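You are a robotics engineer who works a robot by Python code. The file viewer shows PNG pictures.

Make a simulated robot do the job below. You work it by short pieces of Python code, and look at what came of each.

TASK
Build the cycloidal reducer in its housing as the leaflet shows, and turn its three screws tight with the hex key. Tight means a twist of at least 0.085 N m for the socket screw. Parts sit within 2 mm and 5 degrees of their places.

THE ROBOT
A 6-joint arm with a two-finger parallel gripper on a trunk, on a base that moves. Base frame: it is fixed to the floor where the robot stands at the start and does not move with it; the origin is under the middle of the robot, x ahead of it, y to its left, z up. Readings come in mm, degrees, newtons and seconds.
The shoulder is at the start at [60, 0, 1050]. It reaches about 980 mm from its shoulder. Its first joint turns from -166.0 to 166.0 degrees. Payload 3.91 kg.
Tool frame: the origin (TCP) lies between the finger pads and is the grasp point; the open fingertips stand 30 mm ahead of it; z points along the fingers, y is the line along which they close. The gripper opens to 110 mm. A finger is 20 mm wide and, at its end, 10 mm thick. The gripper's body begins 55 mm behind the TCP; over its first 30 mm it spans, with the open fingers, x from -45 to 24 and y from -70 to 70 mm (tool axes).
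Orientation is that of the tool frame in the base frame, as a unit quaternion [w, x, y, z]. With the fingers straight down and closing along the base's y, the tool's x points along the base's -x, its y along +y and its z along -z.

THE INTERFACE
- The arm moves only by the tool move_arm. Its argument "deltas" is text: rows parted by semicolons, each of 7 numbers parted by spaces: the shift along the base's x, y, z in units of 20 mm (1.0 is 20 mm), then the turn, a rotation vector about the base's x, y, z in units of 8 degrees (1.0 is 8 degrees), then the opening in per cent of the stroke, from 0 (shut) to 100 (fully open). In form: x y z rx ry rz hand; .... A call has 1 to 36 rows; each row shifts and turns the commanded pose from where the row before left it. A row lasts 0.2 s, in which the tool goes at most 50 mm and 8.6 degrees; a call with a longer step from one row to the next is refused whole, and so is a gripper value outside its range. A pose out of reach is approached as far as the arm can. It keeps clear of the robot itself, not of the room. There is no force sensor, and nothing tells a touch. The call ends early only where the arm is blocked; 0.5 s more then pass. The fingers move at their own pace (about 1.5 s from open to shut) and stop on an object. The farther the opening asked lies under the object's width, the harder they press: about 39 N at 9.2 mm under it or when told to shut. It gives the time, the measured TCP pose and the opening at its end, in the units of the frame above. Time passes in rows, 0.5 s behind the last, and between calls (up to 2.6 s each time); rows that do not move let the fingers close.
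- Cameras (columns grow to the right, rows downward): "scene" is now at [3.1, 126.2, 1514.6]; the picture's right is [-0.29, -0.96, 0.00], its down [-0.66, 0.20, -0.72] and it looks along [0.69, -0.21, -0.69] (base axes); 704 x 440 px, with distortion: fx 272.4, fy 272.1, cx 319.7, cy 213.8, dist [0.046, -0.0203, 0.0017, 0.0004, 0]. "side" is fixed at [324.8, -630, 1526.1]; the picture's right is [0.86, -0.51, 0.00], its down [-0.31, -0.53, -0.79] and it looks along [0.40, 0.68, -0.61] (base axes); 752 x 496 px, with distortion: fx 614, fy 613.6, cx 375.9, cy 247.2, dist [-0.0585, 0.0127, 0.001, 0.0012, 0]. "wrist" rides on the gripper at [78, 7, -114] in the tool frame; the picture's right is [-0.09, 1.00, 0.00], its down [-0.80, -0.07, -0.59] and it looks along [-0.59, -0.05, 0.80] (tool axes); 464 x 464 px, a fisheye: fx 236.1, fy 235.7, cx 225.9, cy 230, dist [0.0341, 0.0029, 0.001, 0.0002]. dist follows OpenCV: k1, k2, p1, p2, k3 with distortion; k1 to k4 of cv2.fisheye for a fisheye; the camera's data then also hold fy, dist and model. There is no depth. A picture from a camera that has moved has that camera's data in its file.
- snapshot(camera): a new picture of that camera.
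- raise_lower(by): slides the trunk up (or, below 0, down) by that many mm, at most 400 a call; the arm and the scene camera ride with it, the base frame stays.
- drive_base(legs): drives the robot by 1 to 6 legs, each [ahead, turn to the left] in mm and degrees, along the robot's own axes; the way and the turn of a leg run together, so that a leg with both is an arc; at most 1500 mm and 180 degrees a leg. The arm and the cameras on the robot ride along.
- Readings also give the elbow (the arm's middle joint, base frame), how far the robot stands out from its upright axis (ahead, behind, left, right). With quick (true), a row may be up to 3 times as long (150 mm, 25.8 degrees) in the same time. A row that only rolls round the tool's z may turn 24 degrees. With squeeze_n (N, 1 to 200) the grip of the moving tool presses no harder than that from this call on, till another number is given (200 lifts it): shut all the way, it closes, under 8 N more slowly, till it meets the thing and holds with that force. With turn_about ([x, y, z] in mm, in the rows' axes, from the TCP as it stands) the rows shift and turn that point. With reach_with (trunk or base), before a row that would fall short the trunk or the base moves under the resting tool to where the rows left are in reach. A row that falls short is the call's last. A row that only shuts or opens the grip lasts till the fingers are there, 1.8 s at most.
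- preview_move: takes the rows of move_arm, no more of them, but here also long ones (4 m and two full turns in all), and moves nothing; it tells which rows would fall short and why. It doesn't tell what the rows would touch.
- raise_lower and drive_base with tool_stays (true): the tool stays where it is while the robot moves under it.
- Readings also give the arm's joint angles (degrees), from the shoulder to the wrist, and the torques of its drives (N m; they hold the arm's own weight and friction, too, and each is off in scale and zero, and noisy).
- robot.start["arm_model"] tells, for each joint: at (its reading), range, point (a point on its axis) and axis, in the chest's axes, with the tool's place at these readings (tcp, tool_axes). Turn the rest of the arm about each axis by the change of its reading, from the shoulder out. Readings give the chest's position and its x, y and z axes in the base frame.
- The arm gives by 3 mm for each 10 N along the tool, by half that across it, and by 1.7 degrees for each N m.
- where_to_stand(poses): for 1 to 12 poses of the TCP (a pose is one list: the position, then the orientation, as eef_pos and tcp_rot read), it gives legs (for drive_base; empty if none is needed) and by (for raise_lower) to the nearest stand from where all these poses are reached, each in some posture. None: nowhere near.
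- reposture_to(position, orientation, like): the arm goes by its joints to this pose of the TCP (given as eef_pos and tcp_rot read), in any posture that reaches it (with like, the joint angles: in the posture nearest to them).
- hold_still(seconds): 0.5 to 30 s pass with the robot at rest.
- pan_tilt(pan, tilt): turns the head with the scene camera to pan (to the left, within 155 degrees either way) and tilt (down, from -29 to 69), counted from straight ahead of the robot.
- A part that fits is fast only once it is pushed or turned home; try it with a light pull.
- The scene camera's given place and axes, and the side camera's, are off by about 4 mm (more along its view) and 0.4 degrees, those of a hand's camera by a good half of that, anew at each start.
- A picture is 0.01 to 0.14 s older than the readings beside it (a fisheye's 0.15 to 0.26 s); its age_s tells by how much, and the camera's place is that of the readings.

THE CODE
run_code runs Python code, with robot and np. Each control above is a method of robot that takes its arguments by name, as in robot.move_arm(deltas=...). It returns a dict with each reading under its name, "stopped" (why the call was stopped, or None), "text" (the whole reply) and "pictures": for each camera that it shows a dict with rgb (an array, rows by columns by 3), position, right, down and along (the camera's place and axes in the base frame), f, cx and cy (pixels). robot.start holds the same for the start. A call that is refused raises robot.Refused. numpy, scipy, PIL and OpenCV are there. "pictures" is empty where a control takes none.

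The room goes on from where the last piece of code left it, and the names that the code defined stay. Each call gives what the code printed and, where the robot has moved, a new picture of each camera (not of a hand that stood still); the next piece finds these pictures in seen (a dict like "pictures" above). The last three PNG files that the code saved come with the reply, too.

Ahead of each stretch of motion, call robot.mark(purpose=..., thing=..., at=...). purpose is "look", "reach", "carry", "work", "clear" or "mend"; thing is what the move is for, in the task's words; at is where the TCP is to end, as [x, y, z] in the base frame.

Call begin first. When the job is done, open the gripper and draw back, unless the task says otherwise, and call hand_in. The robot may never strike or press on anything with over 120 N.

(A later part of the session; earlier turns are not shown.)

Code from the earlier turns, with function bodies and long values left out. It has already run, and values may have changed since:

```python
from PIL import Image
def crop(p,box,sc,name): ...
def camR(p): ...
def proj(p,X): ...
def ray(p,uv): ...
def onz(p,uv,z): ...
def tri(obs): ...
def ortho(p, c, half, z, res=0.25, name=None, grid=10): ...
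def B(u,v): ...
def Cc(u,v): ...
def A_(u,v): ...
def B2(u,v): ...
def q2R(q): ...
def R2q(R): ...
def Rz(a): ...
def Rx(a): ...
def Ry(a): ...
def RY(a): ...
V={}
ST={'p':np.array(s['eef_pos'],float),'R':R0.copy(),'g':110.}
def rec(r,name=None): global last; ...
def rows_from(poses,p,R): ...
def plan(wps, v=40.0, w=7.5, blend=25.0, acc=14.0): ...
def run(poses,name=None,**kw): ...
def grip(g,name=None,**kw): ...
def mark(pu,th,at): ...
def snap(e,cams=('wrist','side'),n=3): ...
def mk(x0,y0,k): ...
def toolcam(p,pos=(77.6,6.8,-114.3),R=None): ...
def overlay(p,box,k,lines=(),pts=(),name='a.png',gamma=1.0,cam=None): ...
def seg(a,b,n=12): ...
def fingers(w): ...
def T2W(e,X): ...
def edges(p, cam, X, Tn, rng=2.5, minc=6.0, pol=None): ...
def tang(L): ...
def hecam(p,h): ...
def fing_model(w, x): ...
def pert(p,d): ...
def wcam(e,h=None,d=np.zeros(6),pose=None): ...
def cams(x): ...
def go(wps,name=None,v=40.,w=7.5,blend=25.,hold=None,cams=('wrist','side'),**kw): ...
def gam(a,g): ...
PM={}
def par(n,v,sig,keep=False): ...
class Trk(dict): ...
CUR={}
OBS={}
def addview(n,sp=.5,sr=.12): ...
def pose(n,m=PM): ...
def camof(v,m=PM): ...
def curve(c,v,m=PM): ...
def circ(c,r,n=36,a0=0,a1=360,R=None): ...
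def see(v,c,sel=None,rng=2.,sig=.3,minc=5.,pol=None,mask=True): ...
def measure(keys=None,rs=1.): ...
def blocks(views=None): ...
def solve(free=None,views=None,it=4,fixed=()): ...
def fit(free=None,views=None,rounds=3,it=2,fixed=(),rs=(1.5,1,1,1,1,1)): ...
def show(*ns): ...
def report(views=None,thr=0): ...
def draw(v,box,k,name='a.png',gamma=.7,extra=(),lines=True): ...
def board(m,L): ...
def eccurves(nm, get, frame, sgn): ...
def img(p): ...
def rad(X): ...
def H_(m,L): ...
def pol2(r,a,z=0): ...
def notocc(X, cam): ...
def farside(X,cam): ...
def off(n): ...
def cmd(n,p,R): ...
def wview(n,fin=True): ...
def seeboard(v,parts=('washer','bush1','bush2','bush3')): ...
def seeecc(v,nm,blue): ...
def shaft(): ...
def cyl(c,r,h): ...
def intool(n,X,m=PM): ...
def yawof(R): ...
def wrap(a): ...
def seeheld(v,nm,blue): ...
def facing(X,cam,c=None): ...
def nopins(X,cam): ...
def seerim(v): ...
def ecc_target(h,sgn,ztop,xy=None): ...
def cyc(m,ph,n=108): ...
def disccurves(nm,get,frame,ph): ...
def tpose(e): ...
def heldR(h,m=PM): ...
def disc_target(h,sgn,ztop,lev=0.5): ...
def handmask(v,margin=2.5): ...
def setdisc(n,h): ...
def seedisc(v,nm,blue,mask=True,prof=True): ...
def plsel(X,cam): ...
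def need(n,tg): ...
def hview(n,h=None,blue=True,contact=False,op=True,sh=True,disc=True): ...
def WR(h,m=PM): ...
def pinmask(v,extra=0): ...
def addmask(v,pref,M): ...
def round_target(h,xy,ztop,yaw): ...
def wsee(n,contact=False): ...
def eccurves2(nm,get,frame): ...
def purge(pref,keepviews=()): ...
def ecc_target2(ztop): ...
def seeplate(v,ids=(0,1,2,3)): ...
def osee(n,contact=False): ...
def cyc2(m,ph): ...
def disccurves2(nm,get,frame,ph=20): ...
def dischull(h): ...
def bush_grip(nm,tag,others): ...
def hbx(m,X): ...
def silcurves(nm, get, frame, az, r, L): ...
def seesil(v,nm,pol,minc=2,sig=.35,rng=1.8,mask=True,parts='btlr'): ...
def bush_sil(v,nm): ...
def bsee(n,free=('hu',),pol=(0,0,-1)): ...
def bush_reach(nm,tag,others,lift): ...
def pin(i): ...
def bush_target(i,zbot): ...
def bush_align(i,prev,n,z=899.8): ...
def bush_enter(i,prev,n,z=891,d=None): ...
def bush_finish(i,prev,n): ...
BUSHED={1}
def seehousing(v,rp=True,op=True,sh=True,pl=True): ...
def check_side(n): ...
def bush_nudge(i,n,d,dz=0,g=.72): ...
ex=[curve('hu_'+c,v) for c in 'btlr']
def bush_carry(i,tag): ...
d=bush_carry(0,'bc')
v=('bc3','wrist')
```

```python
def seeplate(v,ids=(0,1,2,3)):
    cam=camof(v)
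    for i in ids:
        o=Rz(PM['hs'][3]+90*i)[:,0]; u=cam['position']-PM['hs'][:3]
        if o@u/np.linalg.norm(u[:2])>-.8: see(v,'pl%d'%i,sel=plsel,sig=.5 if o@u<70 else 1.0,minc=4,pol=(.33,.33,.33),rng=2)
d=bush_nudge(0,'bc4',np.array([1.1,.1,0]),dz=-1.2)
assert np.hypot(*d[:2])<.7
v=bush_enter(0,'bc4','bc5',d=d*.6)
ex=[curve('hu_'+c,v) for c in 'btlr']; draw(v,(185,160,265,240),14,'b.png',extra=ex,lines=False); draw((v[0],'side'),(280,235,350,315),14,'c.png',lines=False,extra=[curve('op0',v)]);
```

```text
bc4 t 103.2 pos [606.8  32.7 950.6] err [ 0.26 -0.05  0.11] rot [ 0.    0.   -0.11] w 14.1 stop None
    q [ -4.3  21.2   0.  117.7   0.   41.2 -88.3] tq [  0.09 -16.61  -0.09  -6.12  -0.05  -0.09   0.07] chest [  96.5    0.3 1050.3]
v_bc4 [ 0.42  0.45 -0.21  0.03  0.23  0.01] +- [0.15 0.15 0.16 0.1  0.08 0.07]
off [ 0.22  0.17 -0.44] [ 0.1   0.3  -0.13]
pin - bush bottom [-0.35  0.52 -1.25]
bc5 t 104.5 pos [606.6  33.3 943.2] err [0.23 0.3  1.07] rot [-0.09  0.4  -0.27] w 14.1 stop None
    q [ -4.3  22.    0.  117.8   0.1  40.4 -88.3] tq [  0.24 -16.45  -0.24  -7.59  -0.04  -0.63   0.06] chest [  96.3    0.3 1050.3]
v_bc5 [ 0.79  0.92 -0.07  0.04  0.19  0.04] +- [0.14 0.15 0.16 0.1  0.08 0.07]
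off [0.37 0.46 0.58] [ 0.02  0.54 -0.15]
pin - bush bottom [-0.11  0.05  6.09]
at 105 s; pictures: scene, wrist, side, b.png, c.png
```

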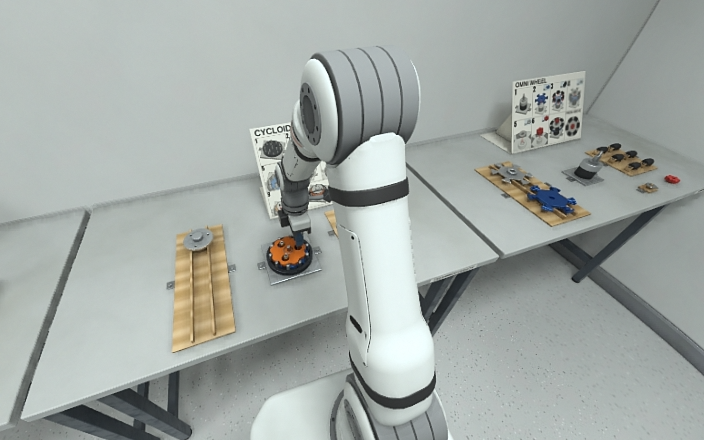

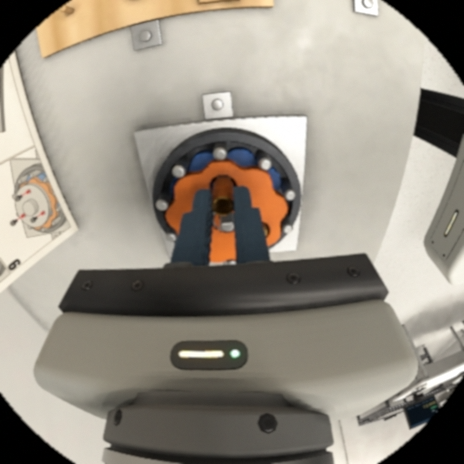

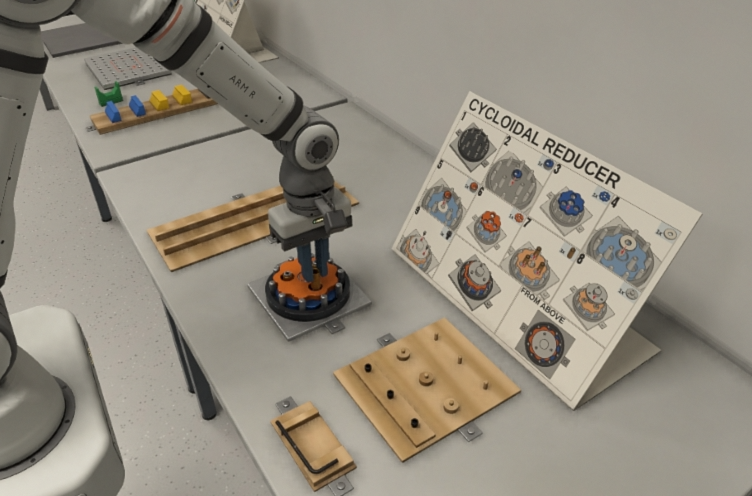

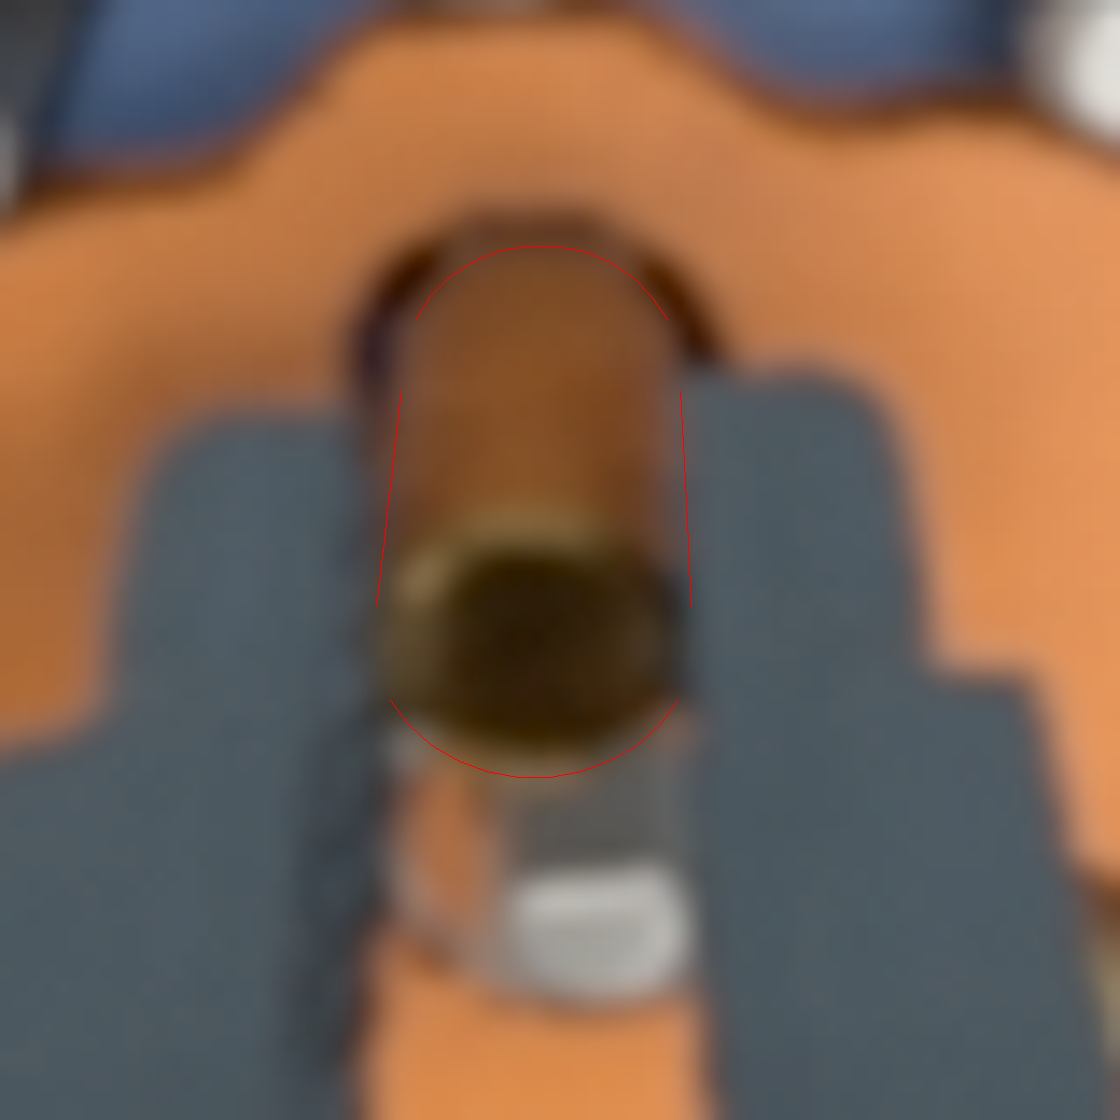

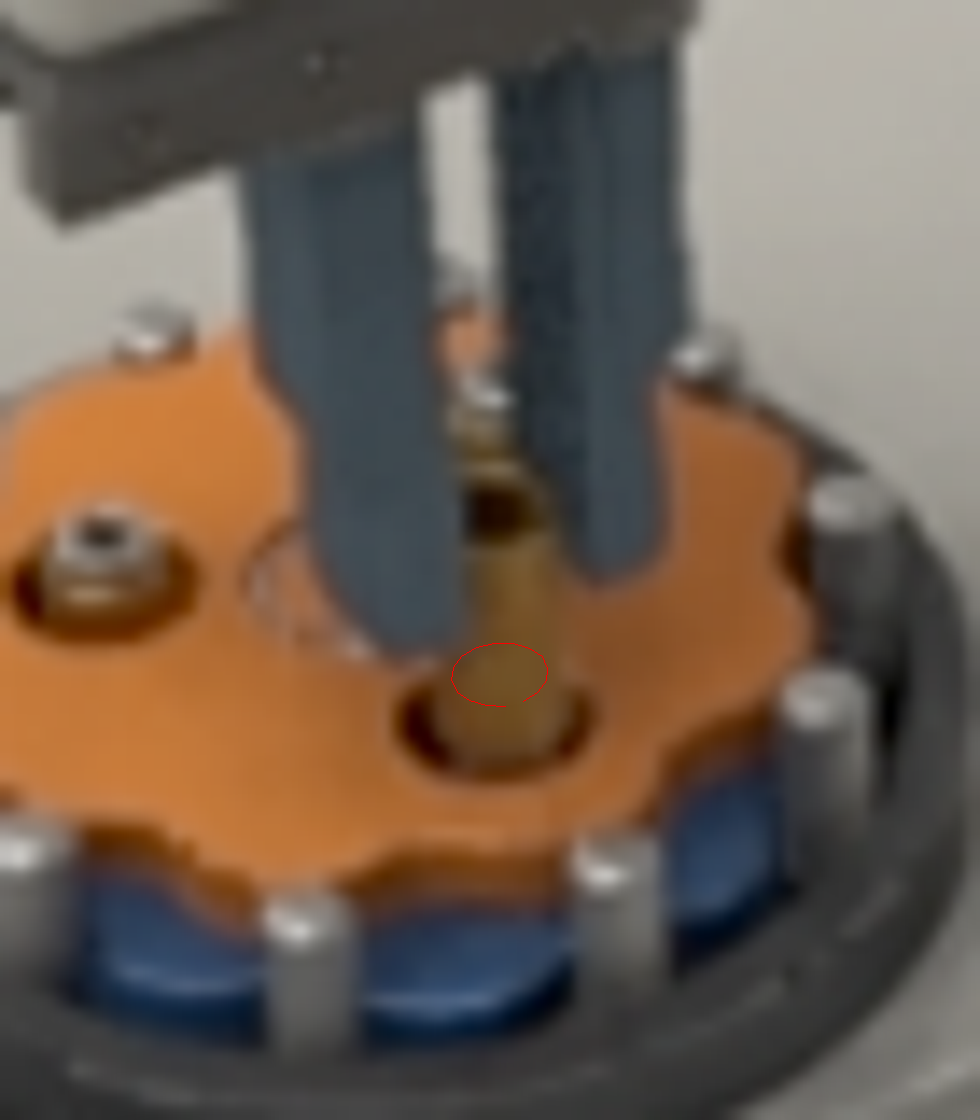

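```python
def bush_finish(i,prev,n,dxy=(0,0)):
    p=ST['p'].copy(); p[:2]+=dxy; p1=p+[0,0,-2]; p[2]=920.6
    ps=plan([(p1,),(p,)],v=5,blend=0); ps+=[ps[-1]]; run(ps)
    mark('clear','bush',p+[0,0,20])
    e=run([(p,ST['R'],22.),(p,ST['R'],22.)],n); e['pics']={}; snap(e)
    v=hview(n,op=False)
    ex=[(circ(pin(i)+[0,0,z],7.4),c) for z,c in ((-3,'red'),(4,'yellow'))]
    draw(v,(185,160,265,240),14,'b.png',extra=ex,lines=False); c=proj(camof((n,'side')),pin(i))[0].astype(int); draw((n,'side'),(c[0]-35,c[1]-45,c[0]+35,c[1]+25),14,'c.png',lines=False,extra=ex)
BUSHED.add(0); bush_finish(0,'bc5','bc6',(-.5,0))
cm=camof(('bc1','side')); Image.fromarray(ortho(cm,(738,320),65,877,0.13)).save('a.png')
```

```text
None t 105.9 pos [606.8  34.4 921.3] err [0.93 1.4  0.7 ] rot [-0.17  0.32 -0.27] w 14.1 stop None
    q [ -4.4  24.2   0.  118.7  -0.2  37.3 -87.9] tq [ -1.18 -16.53  -0.14  -6.87   0.29  -0.43   0.08] chest [  96.4    0.1 1050.4]
bc6 t 106.6 pos [606.9  35.4 921.2] err [1.03 2.4  0.6 ] rot [-0.17  0.32 -0.27] w 22.1 stop None
    q [ -4.5  24.2   0.  118.7  -0.2  37.3 -87.8] tq [  0.34 -17.08  -0.24  -5.52   0.09  -0.05   0.  ] chest [  96.6    0.3 1050.3]
v_bc6 [0.53 0.68 0.33 0.04 0.11 0.08] +- [0.1  0.11 0.13 0.1  0.08 0.07]
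off [1.11 1.57 0.9 ] [-0.04  0.3  -0.18]
at 107 s; pictures: scene, wrist, side, b.png, c.png, a.png
```

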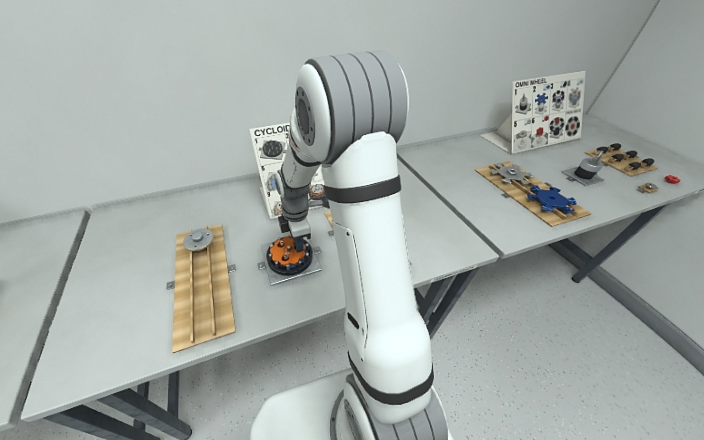

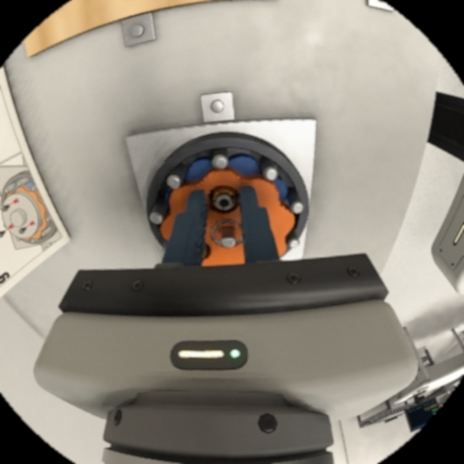

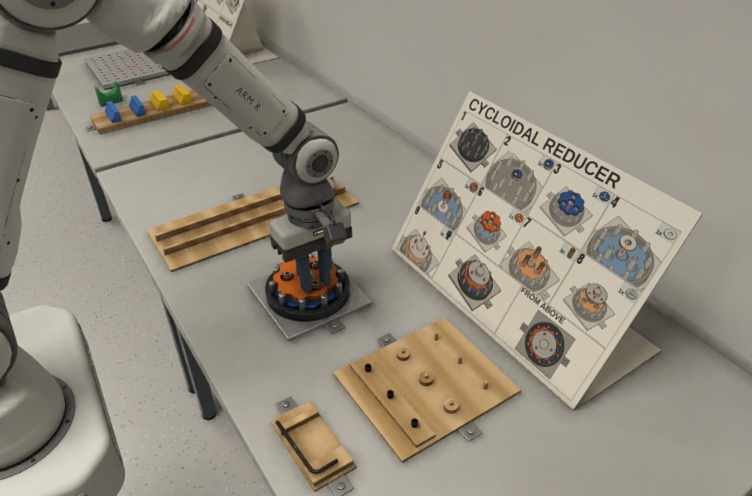

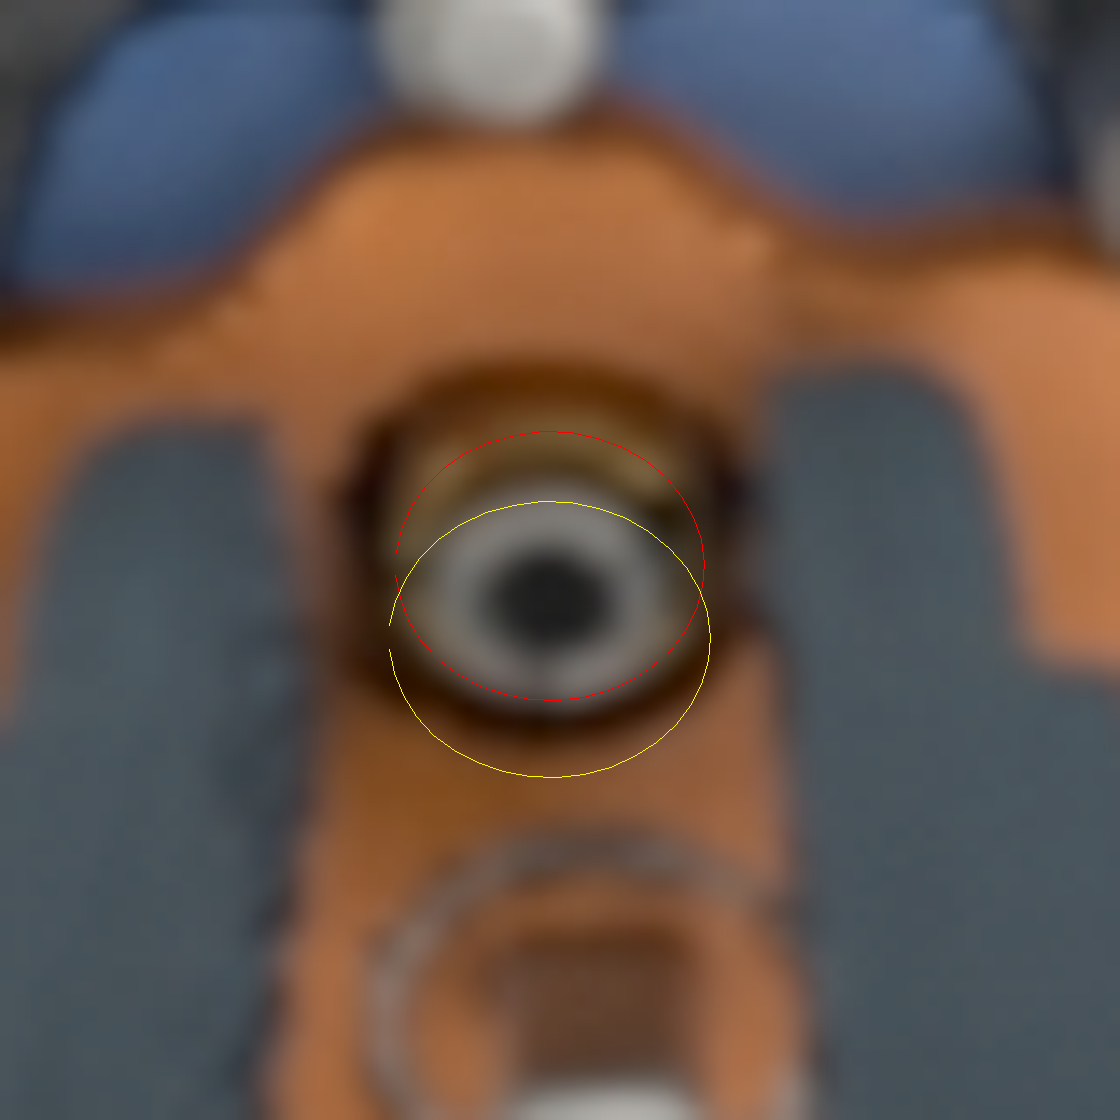

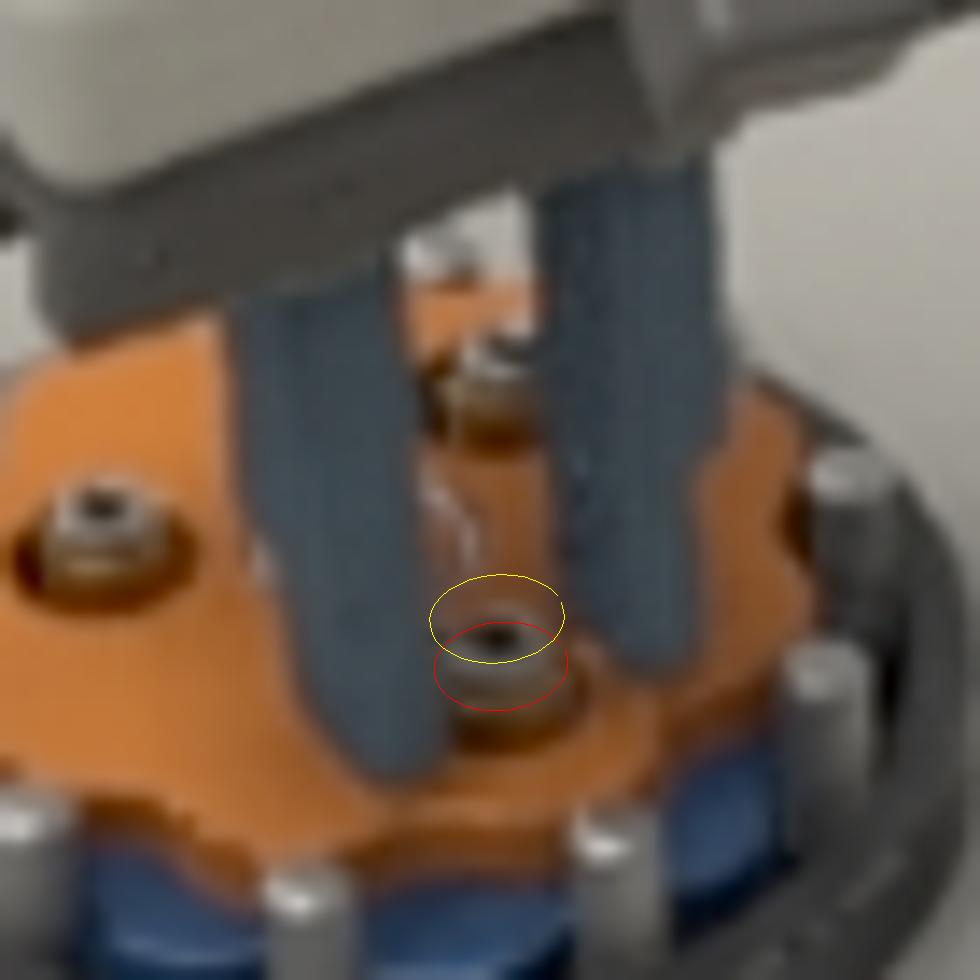

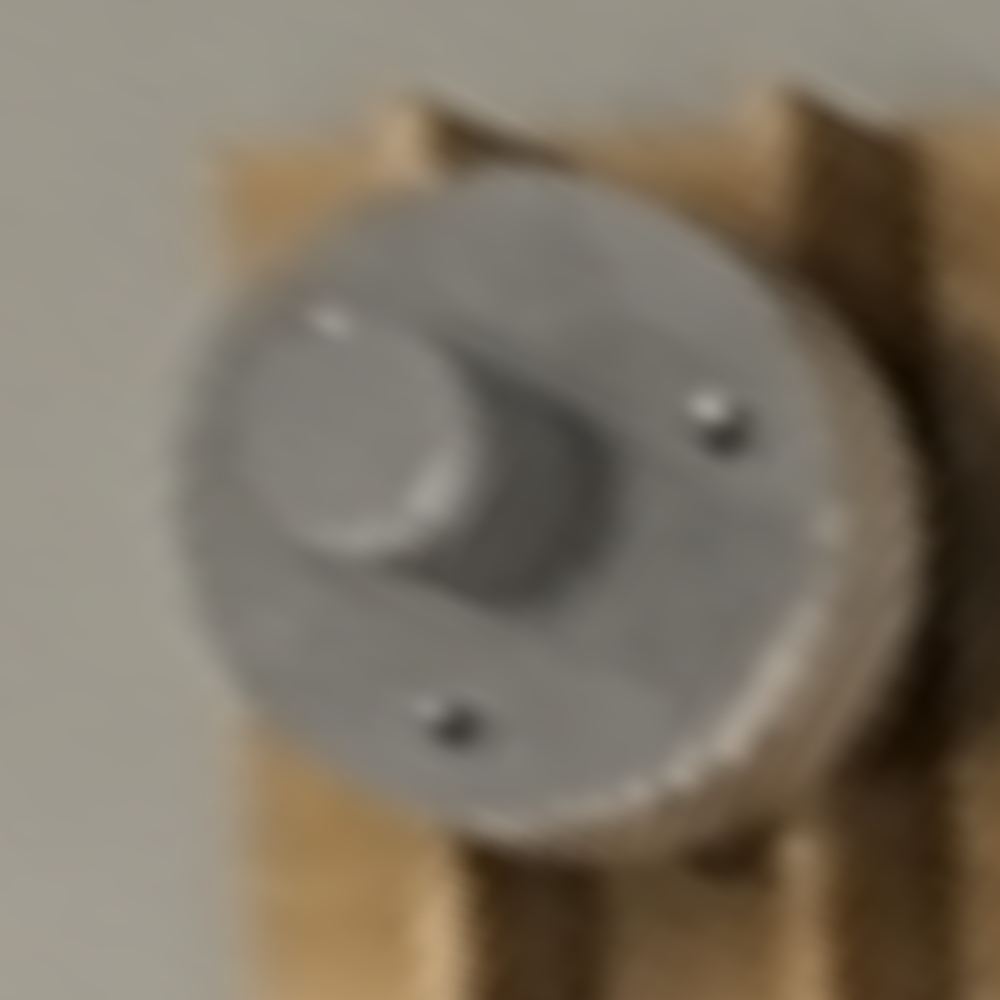

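```python
p0=ST['p'].copy()
mark('reach','cover',(738,320,910))
e=go([(p0+[0,0,24],None,None,20),(p0+[15,45,42],RY(88),45),((736,314,968),RY(49)),((738,319.5,940),None,None,18)],'cv1',blend=20)
par('cv',[738,320,877,49],[5,5,4,10]); par('cd',[42.5,15.5,14,2.8,8],[2,2,3,1,2])
def covcurves(nm,get,frame):
    def wr_(f):
        if frame=='w': return lambda m:(lambda c,R:f(m)@R.T+c)(*get(m))
        return lambda m,e:(lambda c,R:f(m)@R.T+c)(*get(m))
    CUR[nm+'_o']=(wr_(lambda m:circ((0,0,0),m['cd'][0],60)),frame); CUR[nm+'_u']=(wr_(lambda m:circ((0,0,-m['cd'][4]),m['cd'][0],60)),frame)
    CUR[nm+'_k']=(wr_(lambda m:circ((0,0,m['cd'][2]),m['cd'][1],36)),frame); CUR[nm+'_b']=(wr_(lambda m:circ((0,0,0),m['cd'][1],36)),frame)
    for i in range(3): CUR[nm+'_%d'%i]=(wr_(lambda m,i=i:circ(pol2(30,120*i),m['cd'][3],12)),frame)
covcurves('cv',lambda m:(m['cv'][:3],Rz(m['cv'][3])),'w')
wview('cv1'); v=('cv1','wrist'); ex=[curve(c,v) for c in CUR if c[:3]=='cv_']
draw(v,(150,110,300,250),8,extra=ex,lines=False); draw(v,(150,110,300,250),8,'b.png',lines=False,gamma=1); draw(('bc1','side'),(280,165,345,215),18,'c.png',extra=ex,lines=False);
```

```text
cv1 t 109.6 pos [738.7 321.5 939. ] err [ 0.7  2.  -1. ] rot [ 0.1  -0.21  0.18] w 44.8 stop None
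    q [-28.9  47.8   0.   71.2   0.   60.8 -20.3] tq [  0.26 -25.88  -0.21  -7.54   0.05  -0.1    0.01] chest [  96.6    0.3 1050.4]
at 110 s; pictures: scene, wrist, side, a.png, b.png, c.png
```

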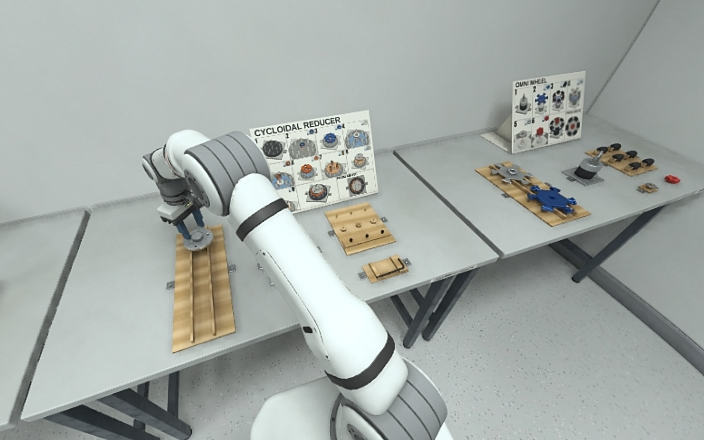

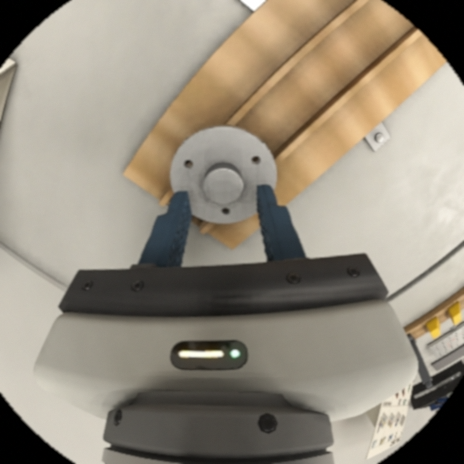

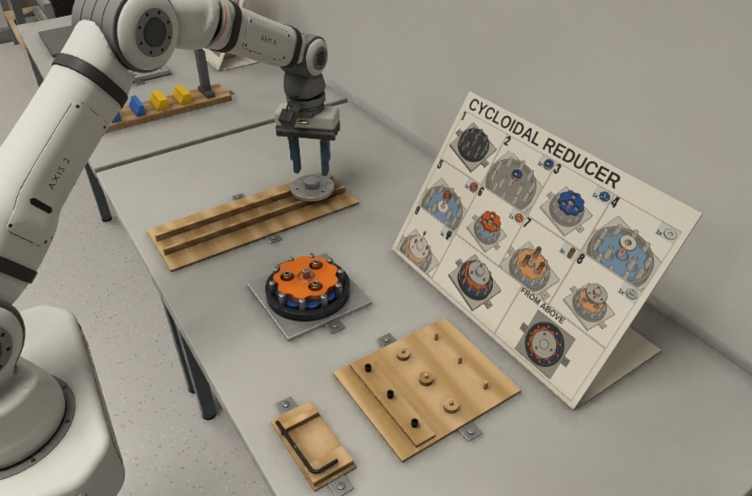

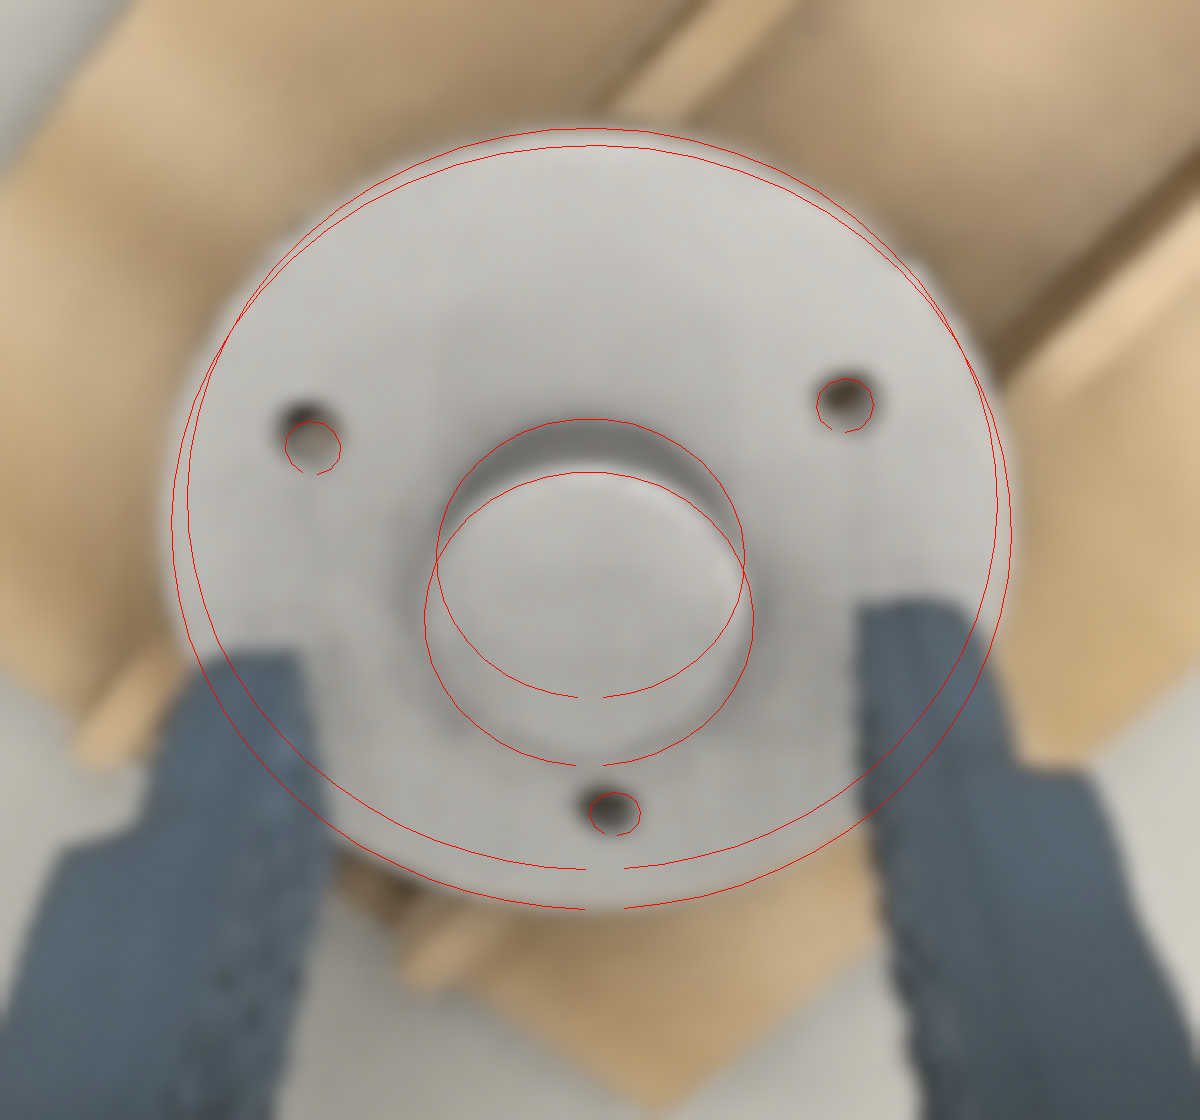

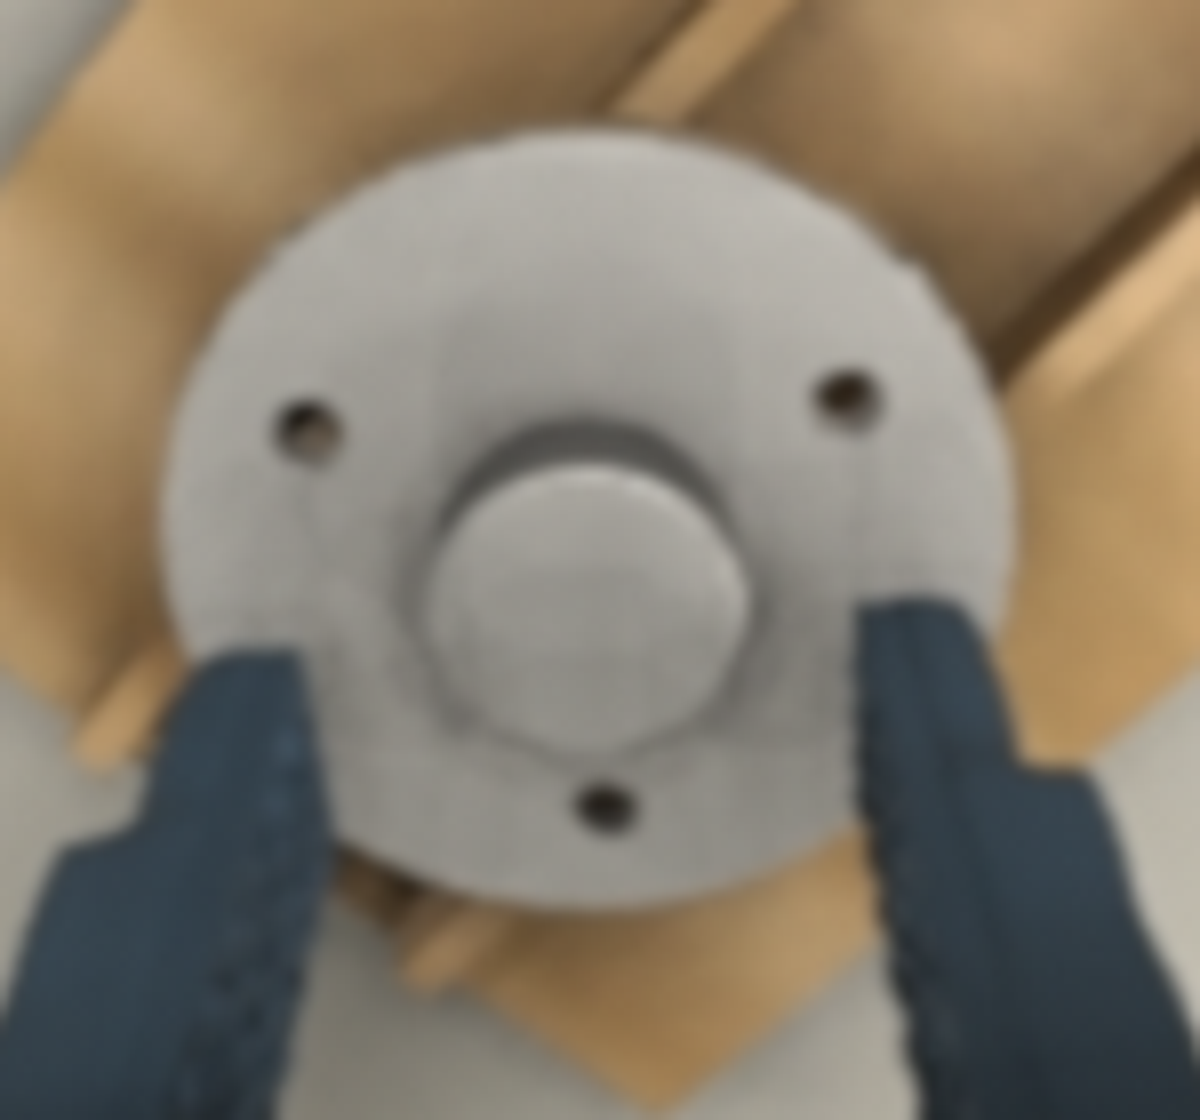

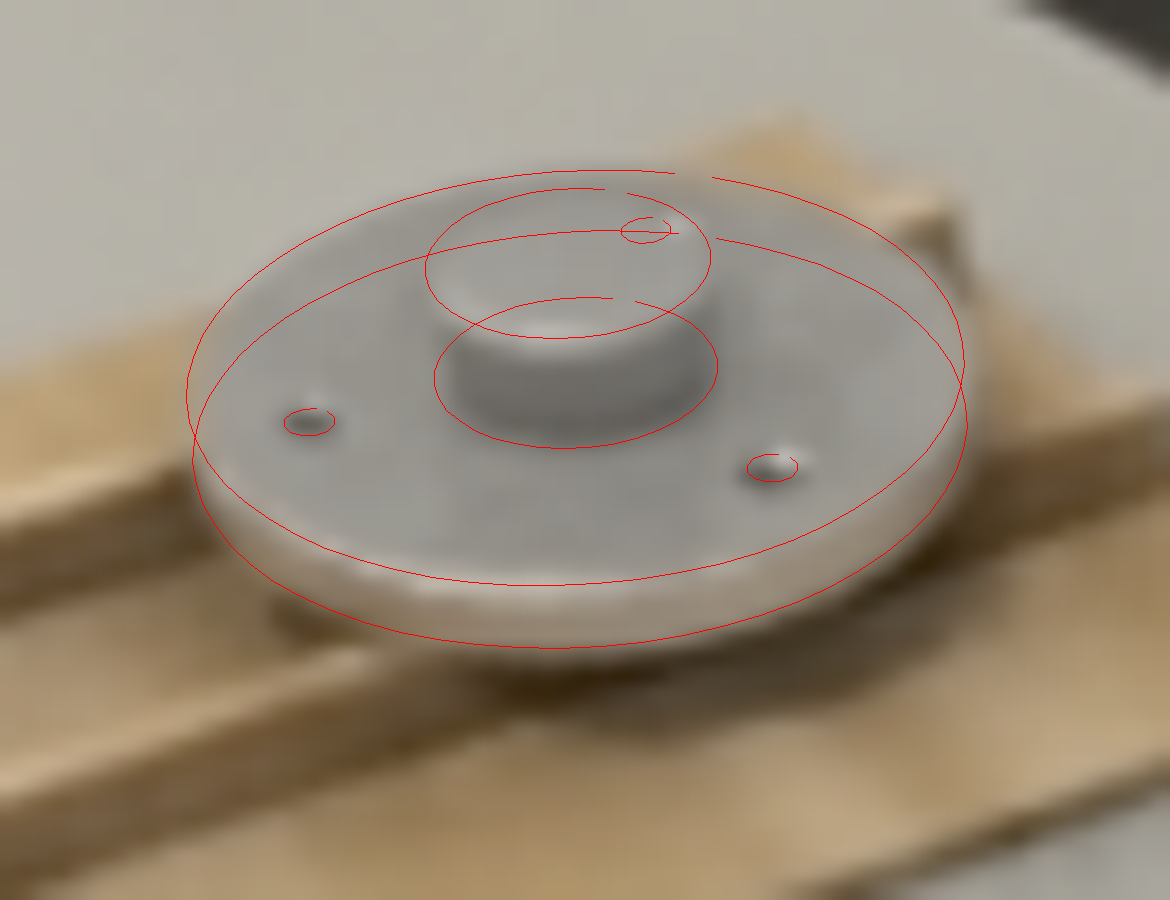

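```python
def fac(X,cam): return facing(X,cam,X.mean(0))
def seecov(v,nm,pol=(0,.2,.8),mask=True,edge=True,knob=True):
    if edge:
        see(v,nm+'_o',pol=pol,sel=lambda X,cam:fac(X,cam)<0,mask=mask,rng=2.2,minc=4); see(v,nm+'_u',pol=pol,sel=lambda X,cam:fac(X,cam)>.08,mask=mask,rng=2.2,sig=.5,minc=4)
    if knob:
        see(v,nm+'_k',pol=(.33,.33,.33),sel=lambda X,cam:fac(X,cam)>.2,mask=mask,sig=.5); see(v,nm+'_b',pol=(-.33,-.33,-.33),sel=lambda X,cam:fac(X,cam)>.2,mask=mask,sig=.5)
    if v[1]=='wrist':
        for i in range(3): see(v,nm+'_%d'%i,pol=(-.33,-.33,-.33),mask=mask,rng=1.8)
PM['cd'][:]=[43.2,15.2,12,3.1,8.5]; PM['cv'][3]=49.5; PM['cv'][:2]-=[.2,.5]
v=('cv1','wrist'); seecov(v,'cv'); addview('bc1'); vs=('bc1','side'); seecov(vs,'cv',mask=False)
for n in ('oe4','oe5','oe6'): seecov((n,'wrist'),'cv',knob=False)
fit(free=['cv','cd','v_cv1'],rounds=4,views=['cv1','bc1','oe4','oe5','oe6']); show('cv','cd','v_cv1'); print(off('cv1'))
draw(v,(150,110,300,250),8); draw(vs,(280,165,345,215),18,'c.png'); draw(('oe6','wrist'),(385,245,464,325),14,'b.png');
```

```text
cv [737.44 318.91 877.49  47.49] +- [0.25 0.37 0.25 0.17]
cd [42.64 14.92 12.84  3.39  7.53] +- [0.09 0.12 0.32 0.04 0.18]
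v_cv1 [ 0.14  0.   -0.75  0.05 -0.   -0.08] +- [0.26 0.35 0.31 0.11 0.11 0.12]
(array([ 0.53,  0.64, -1.67]), array([ 0.11, -0.19,  0.11]))
at 110 s; pictures: a.png, c.png, b.png
```

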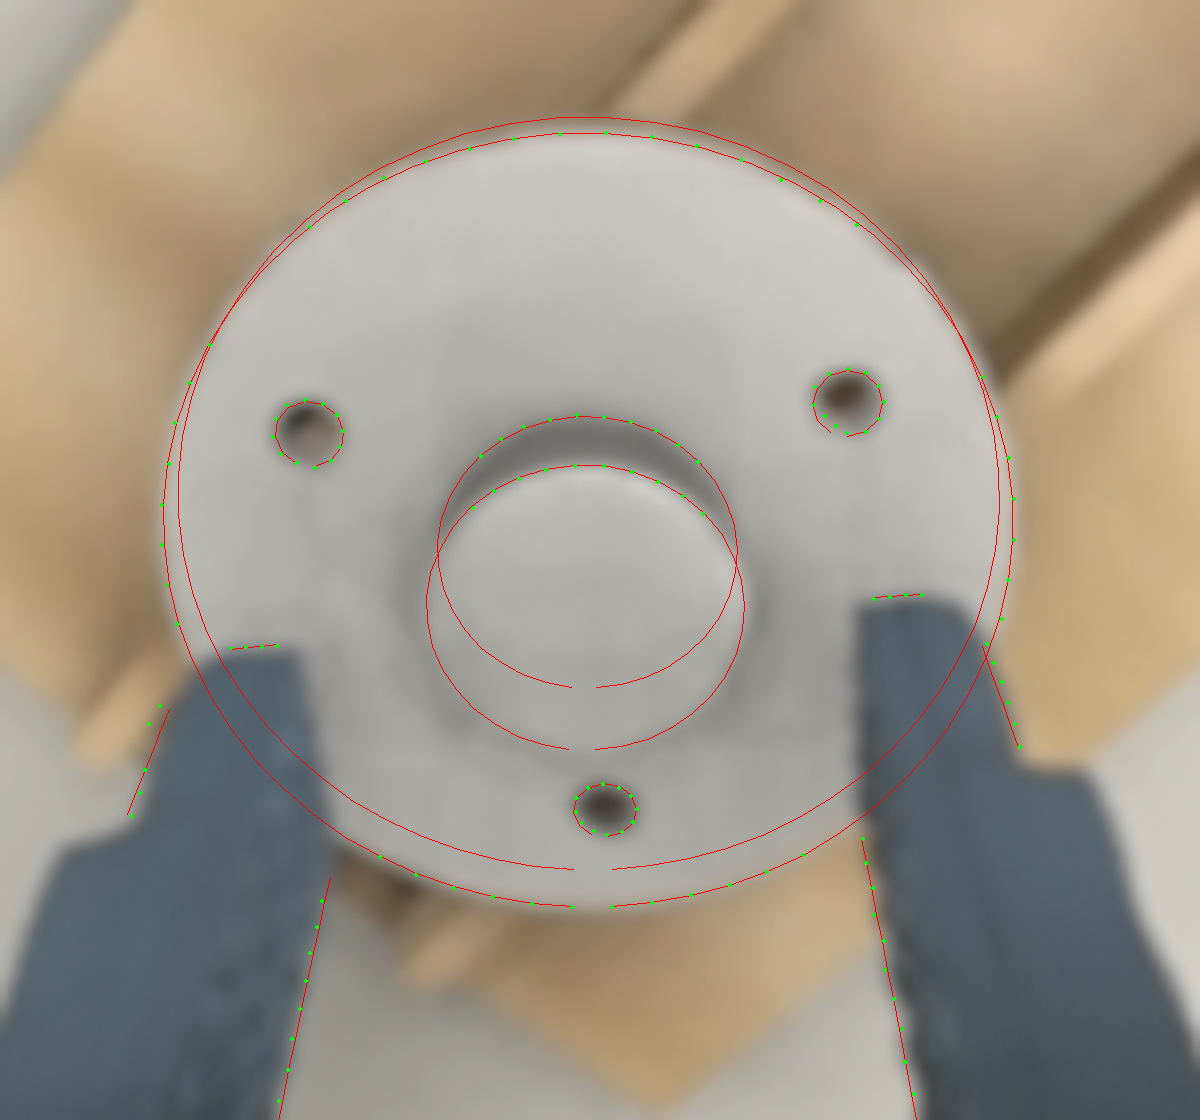

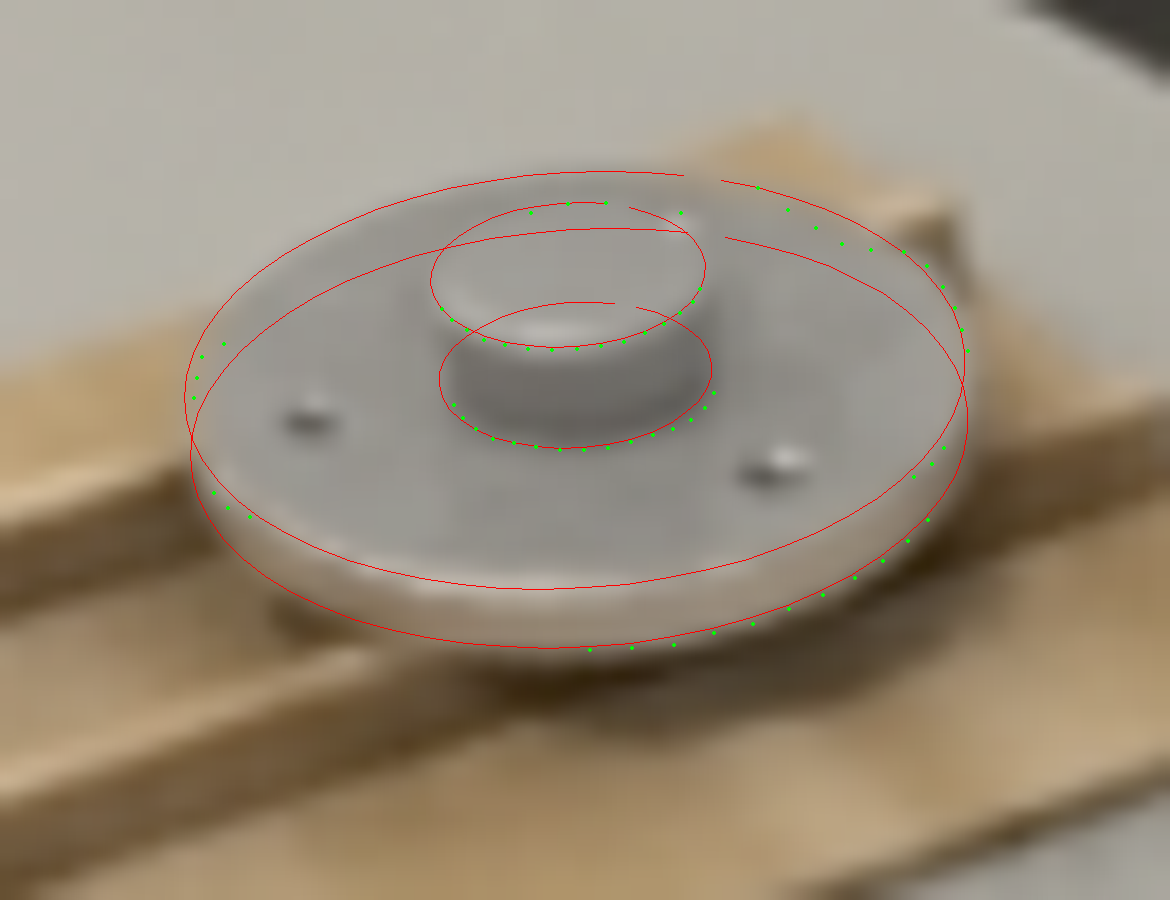

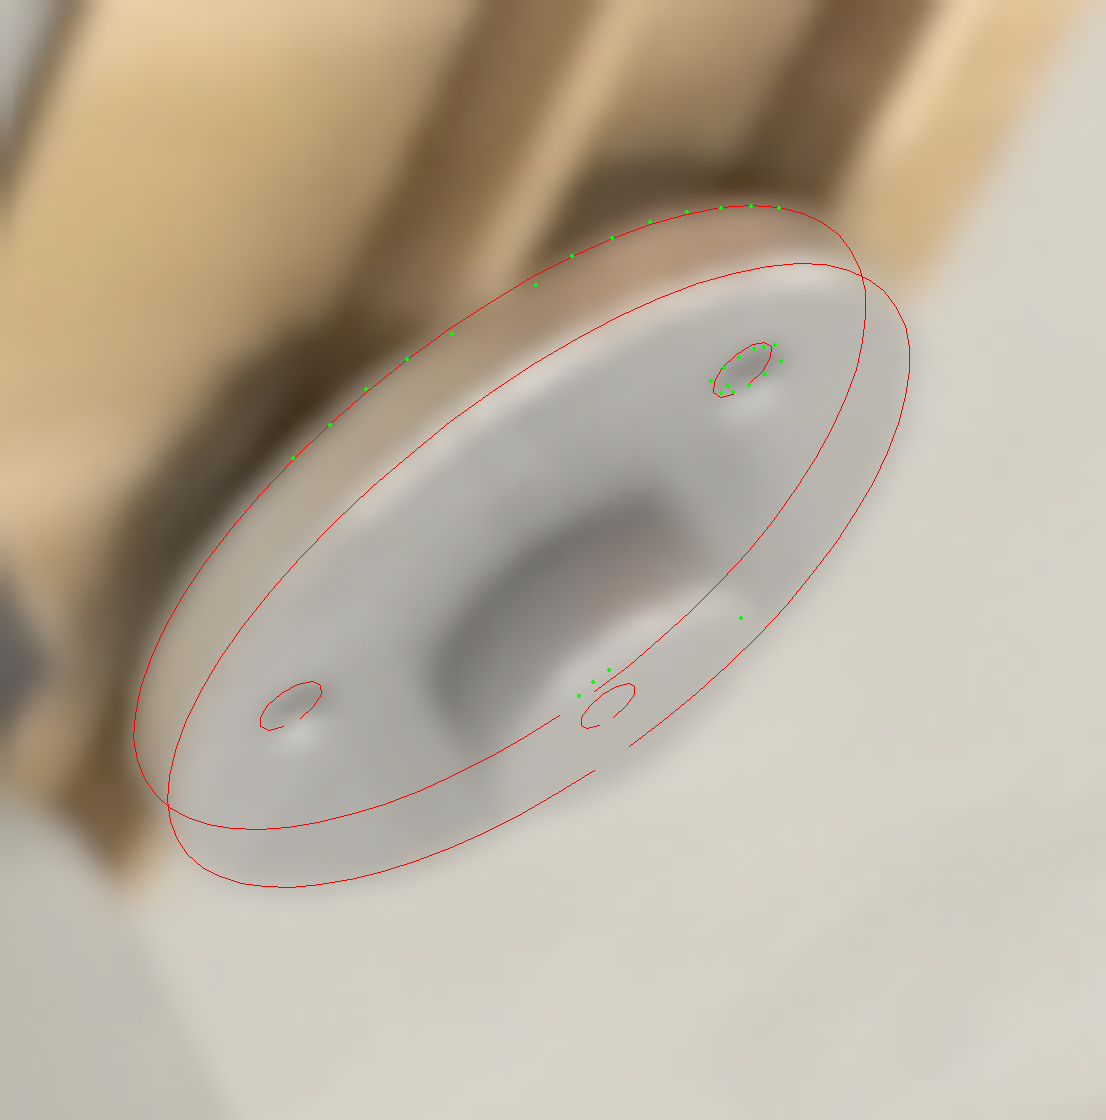

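```python
def seecov(v,nm,pol=(0,.2,.8),mask=True,edge=True,knob=True):
    if edge: see(v,nm+'_o',pol=pol,mask=mask,rng=2.,minc=4,sig=.4)
    if knob: see(v,nm+'_b',pol=(-.33,-.33,-.33),sel=lambda X,cam:fac(X,cam)>.25,mask=mask,sig=.5)
    for i in range(3): see(v,nm+'_%d'%i,pol=(-.33,-.33,-.33),mask=mask,rng=1.8)
for k in list(OBS):
    if k[1][:3]=='cv_' and k[0][0] in('oe4','oe5','oe6','cv1'): del OBS[k]
seecov(('cv1','wrist'),'cv'); fit(free=['cv','cd','v_cv1'],views=['cv1','bc1']); show('cv','cd','v_cv1')
c=PM['cv']; dp=off('cv1')[0]; dp[2]*=.6
p=np.r_[c[:2],c[2]+33]-dp; R=RY(c[3])
ps=plan([(p,R)],v=10); ps+=[ps[-1],(p,R,0.)]
e=run(ps,'cv2',squeeze_n=35); e['pics']={}; snap(e); wview('cv2')
par('hc',np.r_[intool('cv2',c[:3]),c[3]-yawof(pose('cv2')[1]),0,0],[2,2,.8,3,.4,.4]); print(PM['hc'])
covcurves('hc',lambda m:(m['hc'][:3],heldR('hc',m)),'t')
v=('cv2','wrist'); seecov(v,'hc'); fit(free=['hc'],views=['cv2']); show('hc'); draw(v,(145,125,305,275),7.5);
```

```text
cv [737.63 317.92 877.49  47.68] +- [0.25 0.46 0.38 0.17]
cd [42.55 14.89 13.08  3.4   7.31] +- [0.09 0.15 0.42 0.05 0.47]
v_cv1 [ 0.42 -0.76 -1.02 -0.03 -0.03  0.  ] +- [0.26 0.42 0.34 0.11 0.11 0.12]
cv2 t 112.0 pos [737.7 319.9 911.2] err [ 0.87  1.85 -0.46] rot [ 0.    0.   -0.03] w 28.9 stop None
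    q [-28.8  49.5   0.   72.4   0.   58.  -18.8] tq [  0.01 -26.91  -0.19  -8.09   0.02   0.05   0.05] chest [  96.7    0.4 1050.3]
[ 0.04 -0.77 33.79  0.04  0.    0.  ]
hc [ 0.07  0.25 32.97 -0.11  0.07  0.09] +- [0.09 0.05 0.18 0.14 0.28 0.19]
at 112 s; pictures: scene, wrist, side, a.png
```

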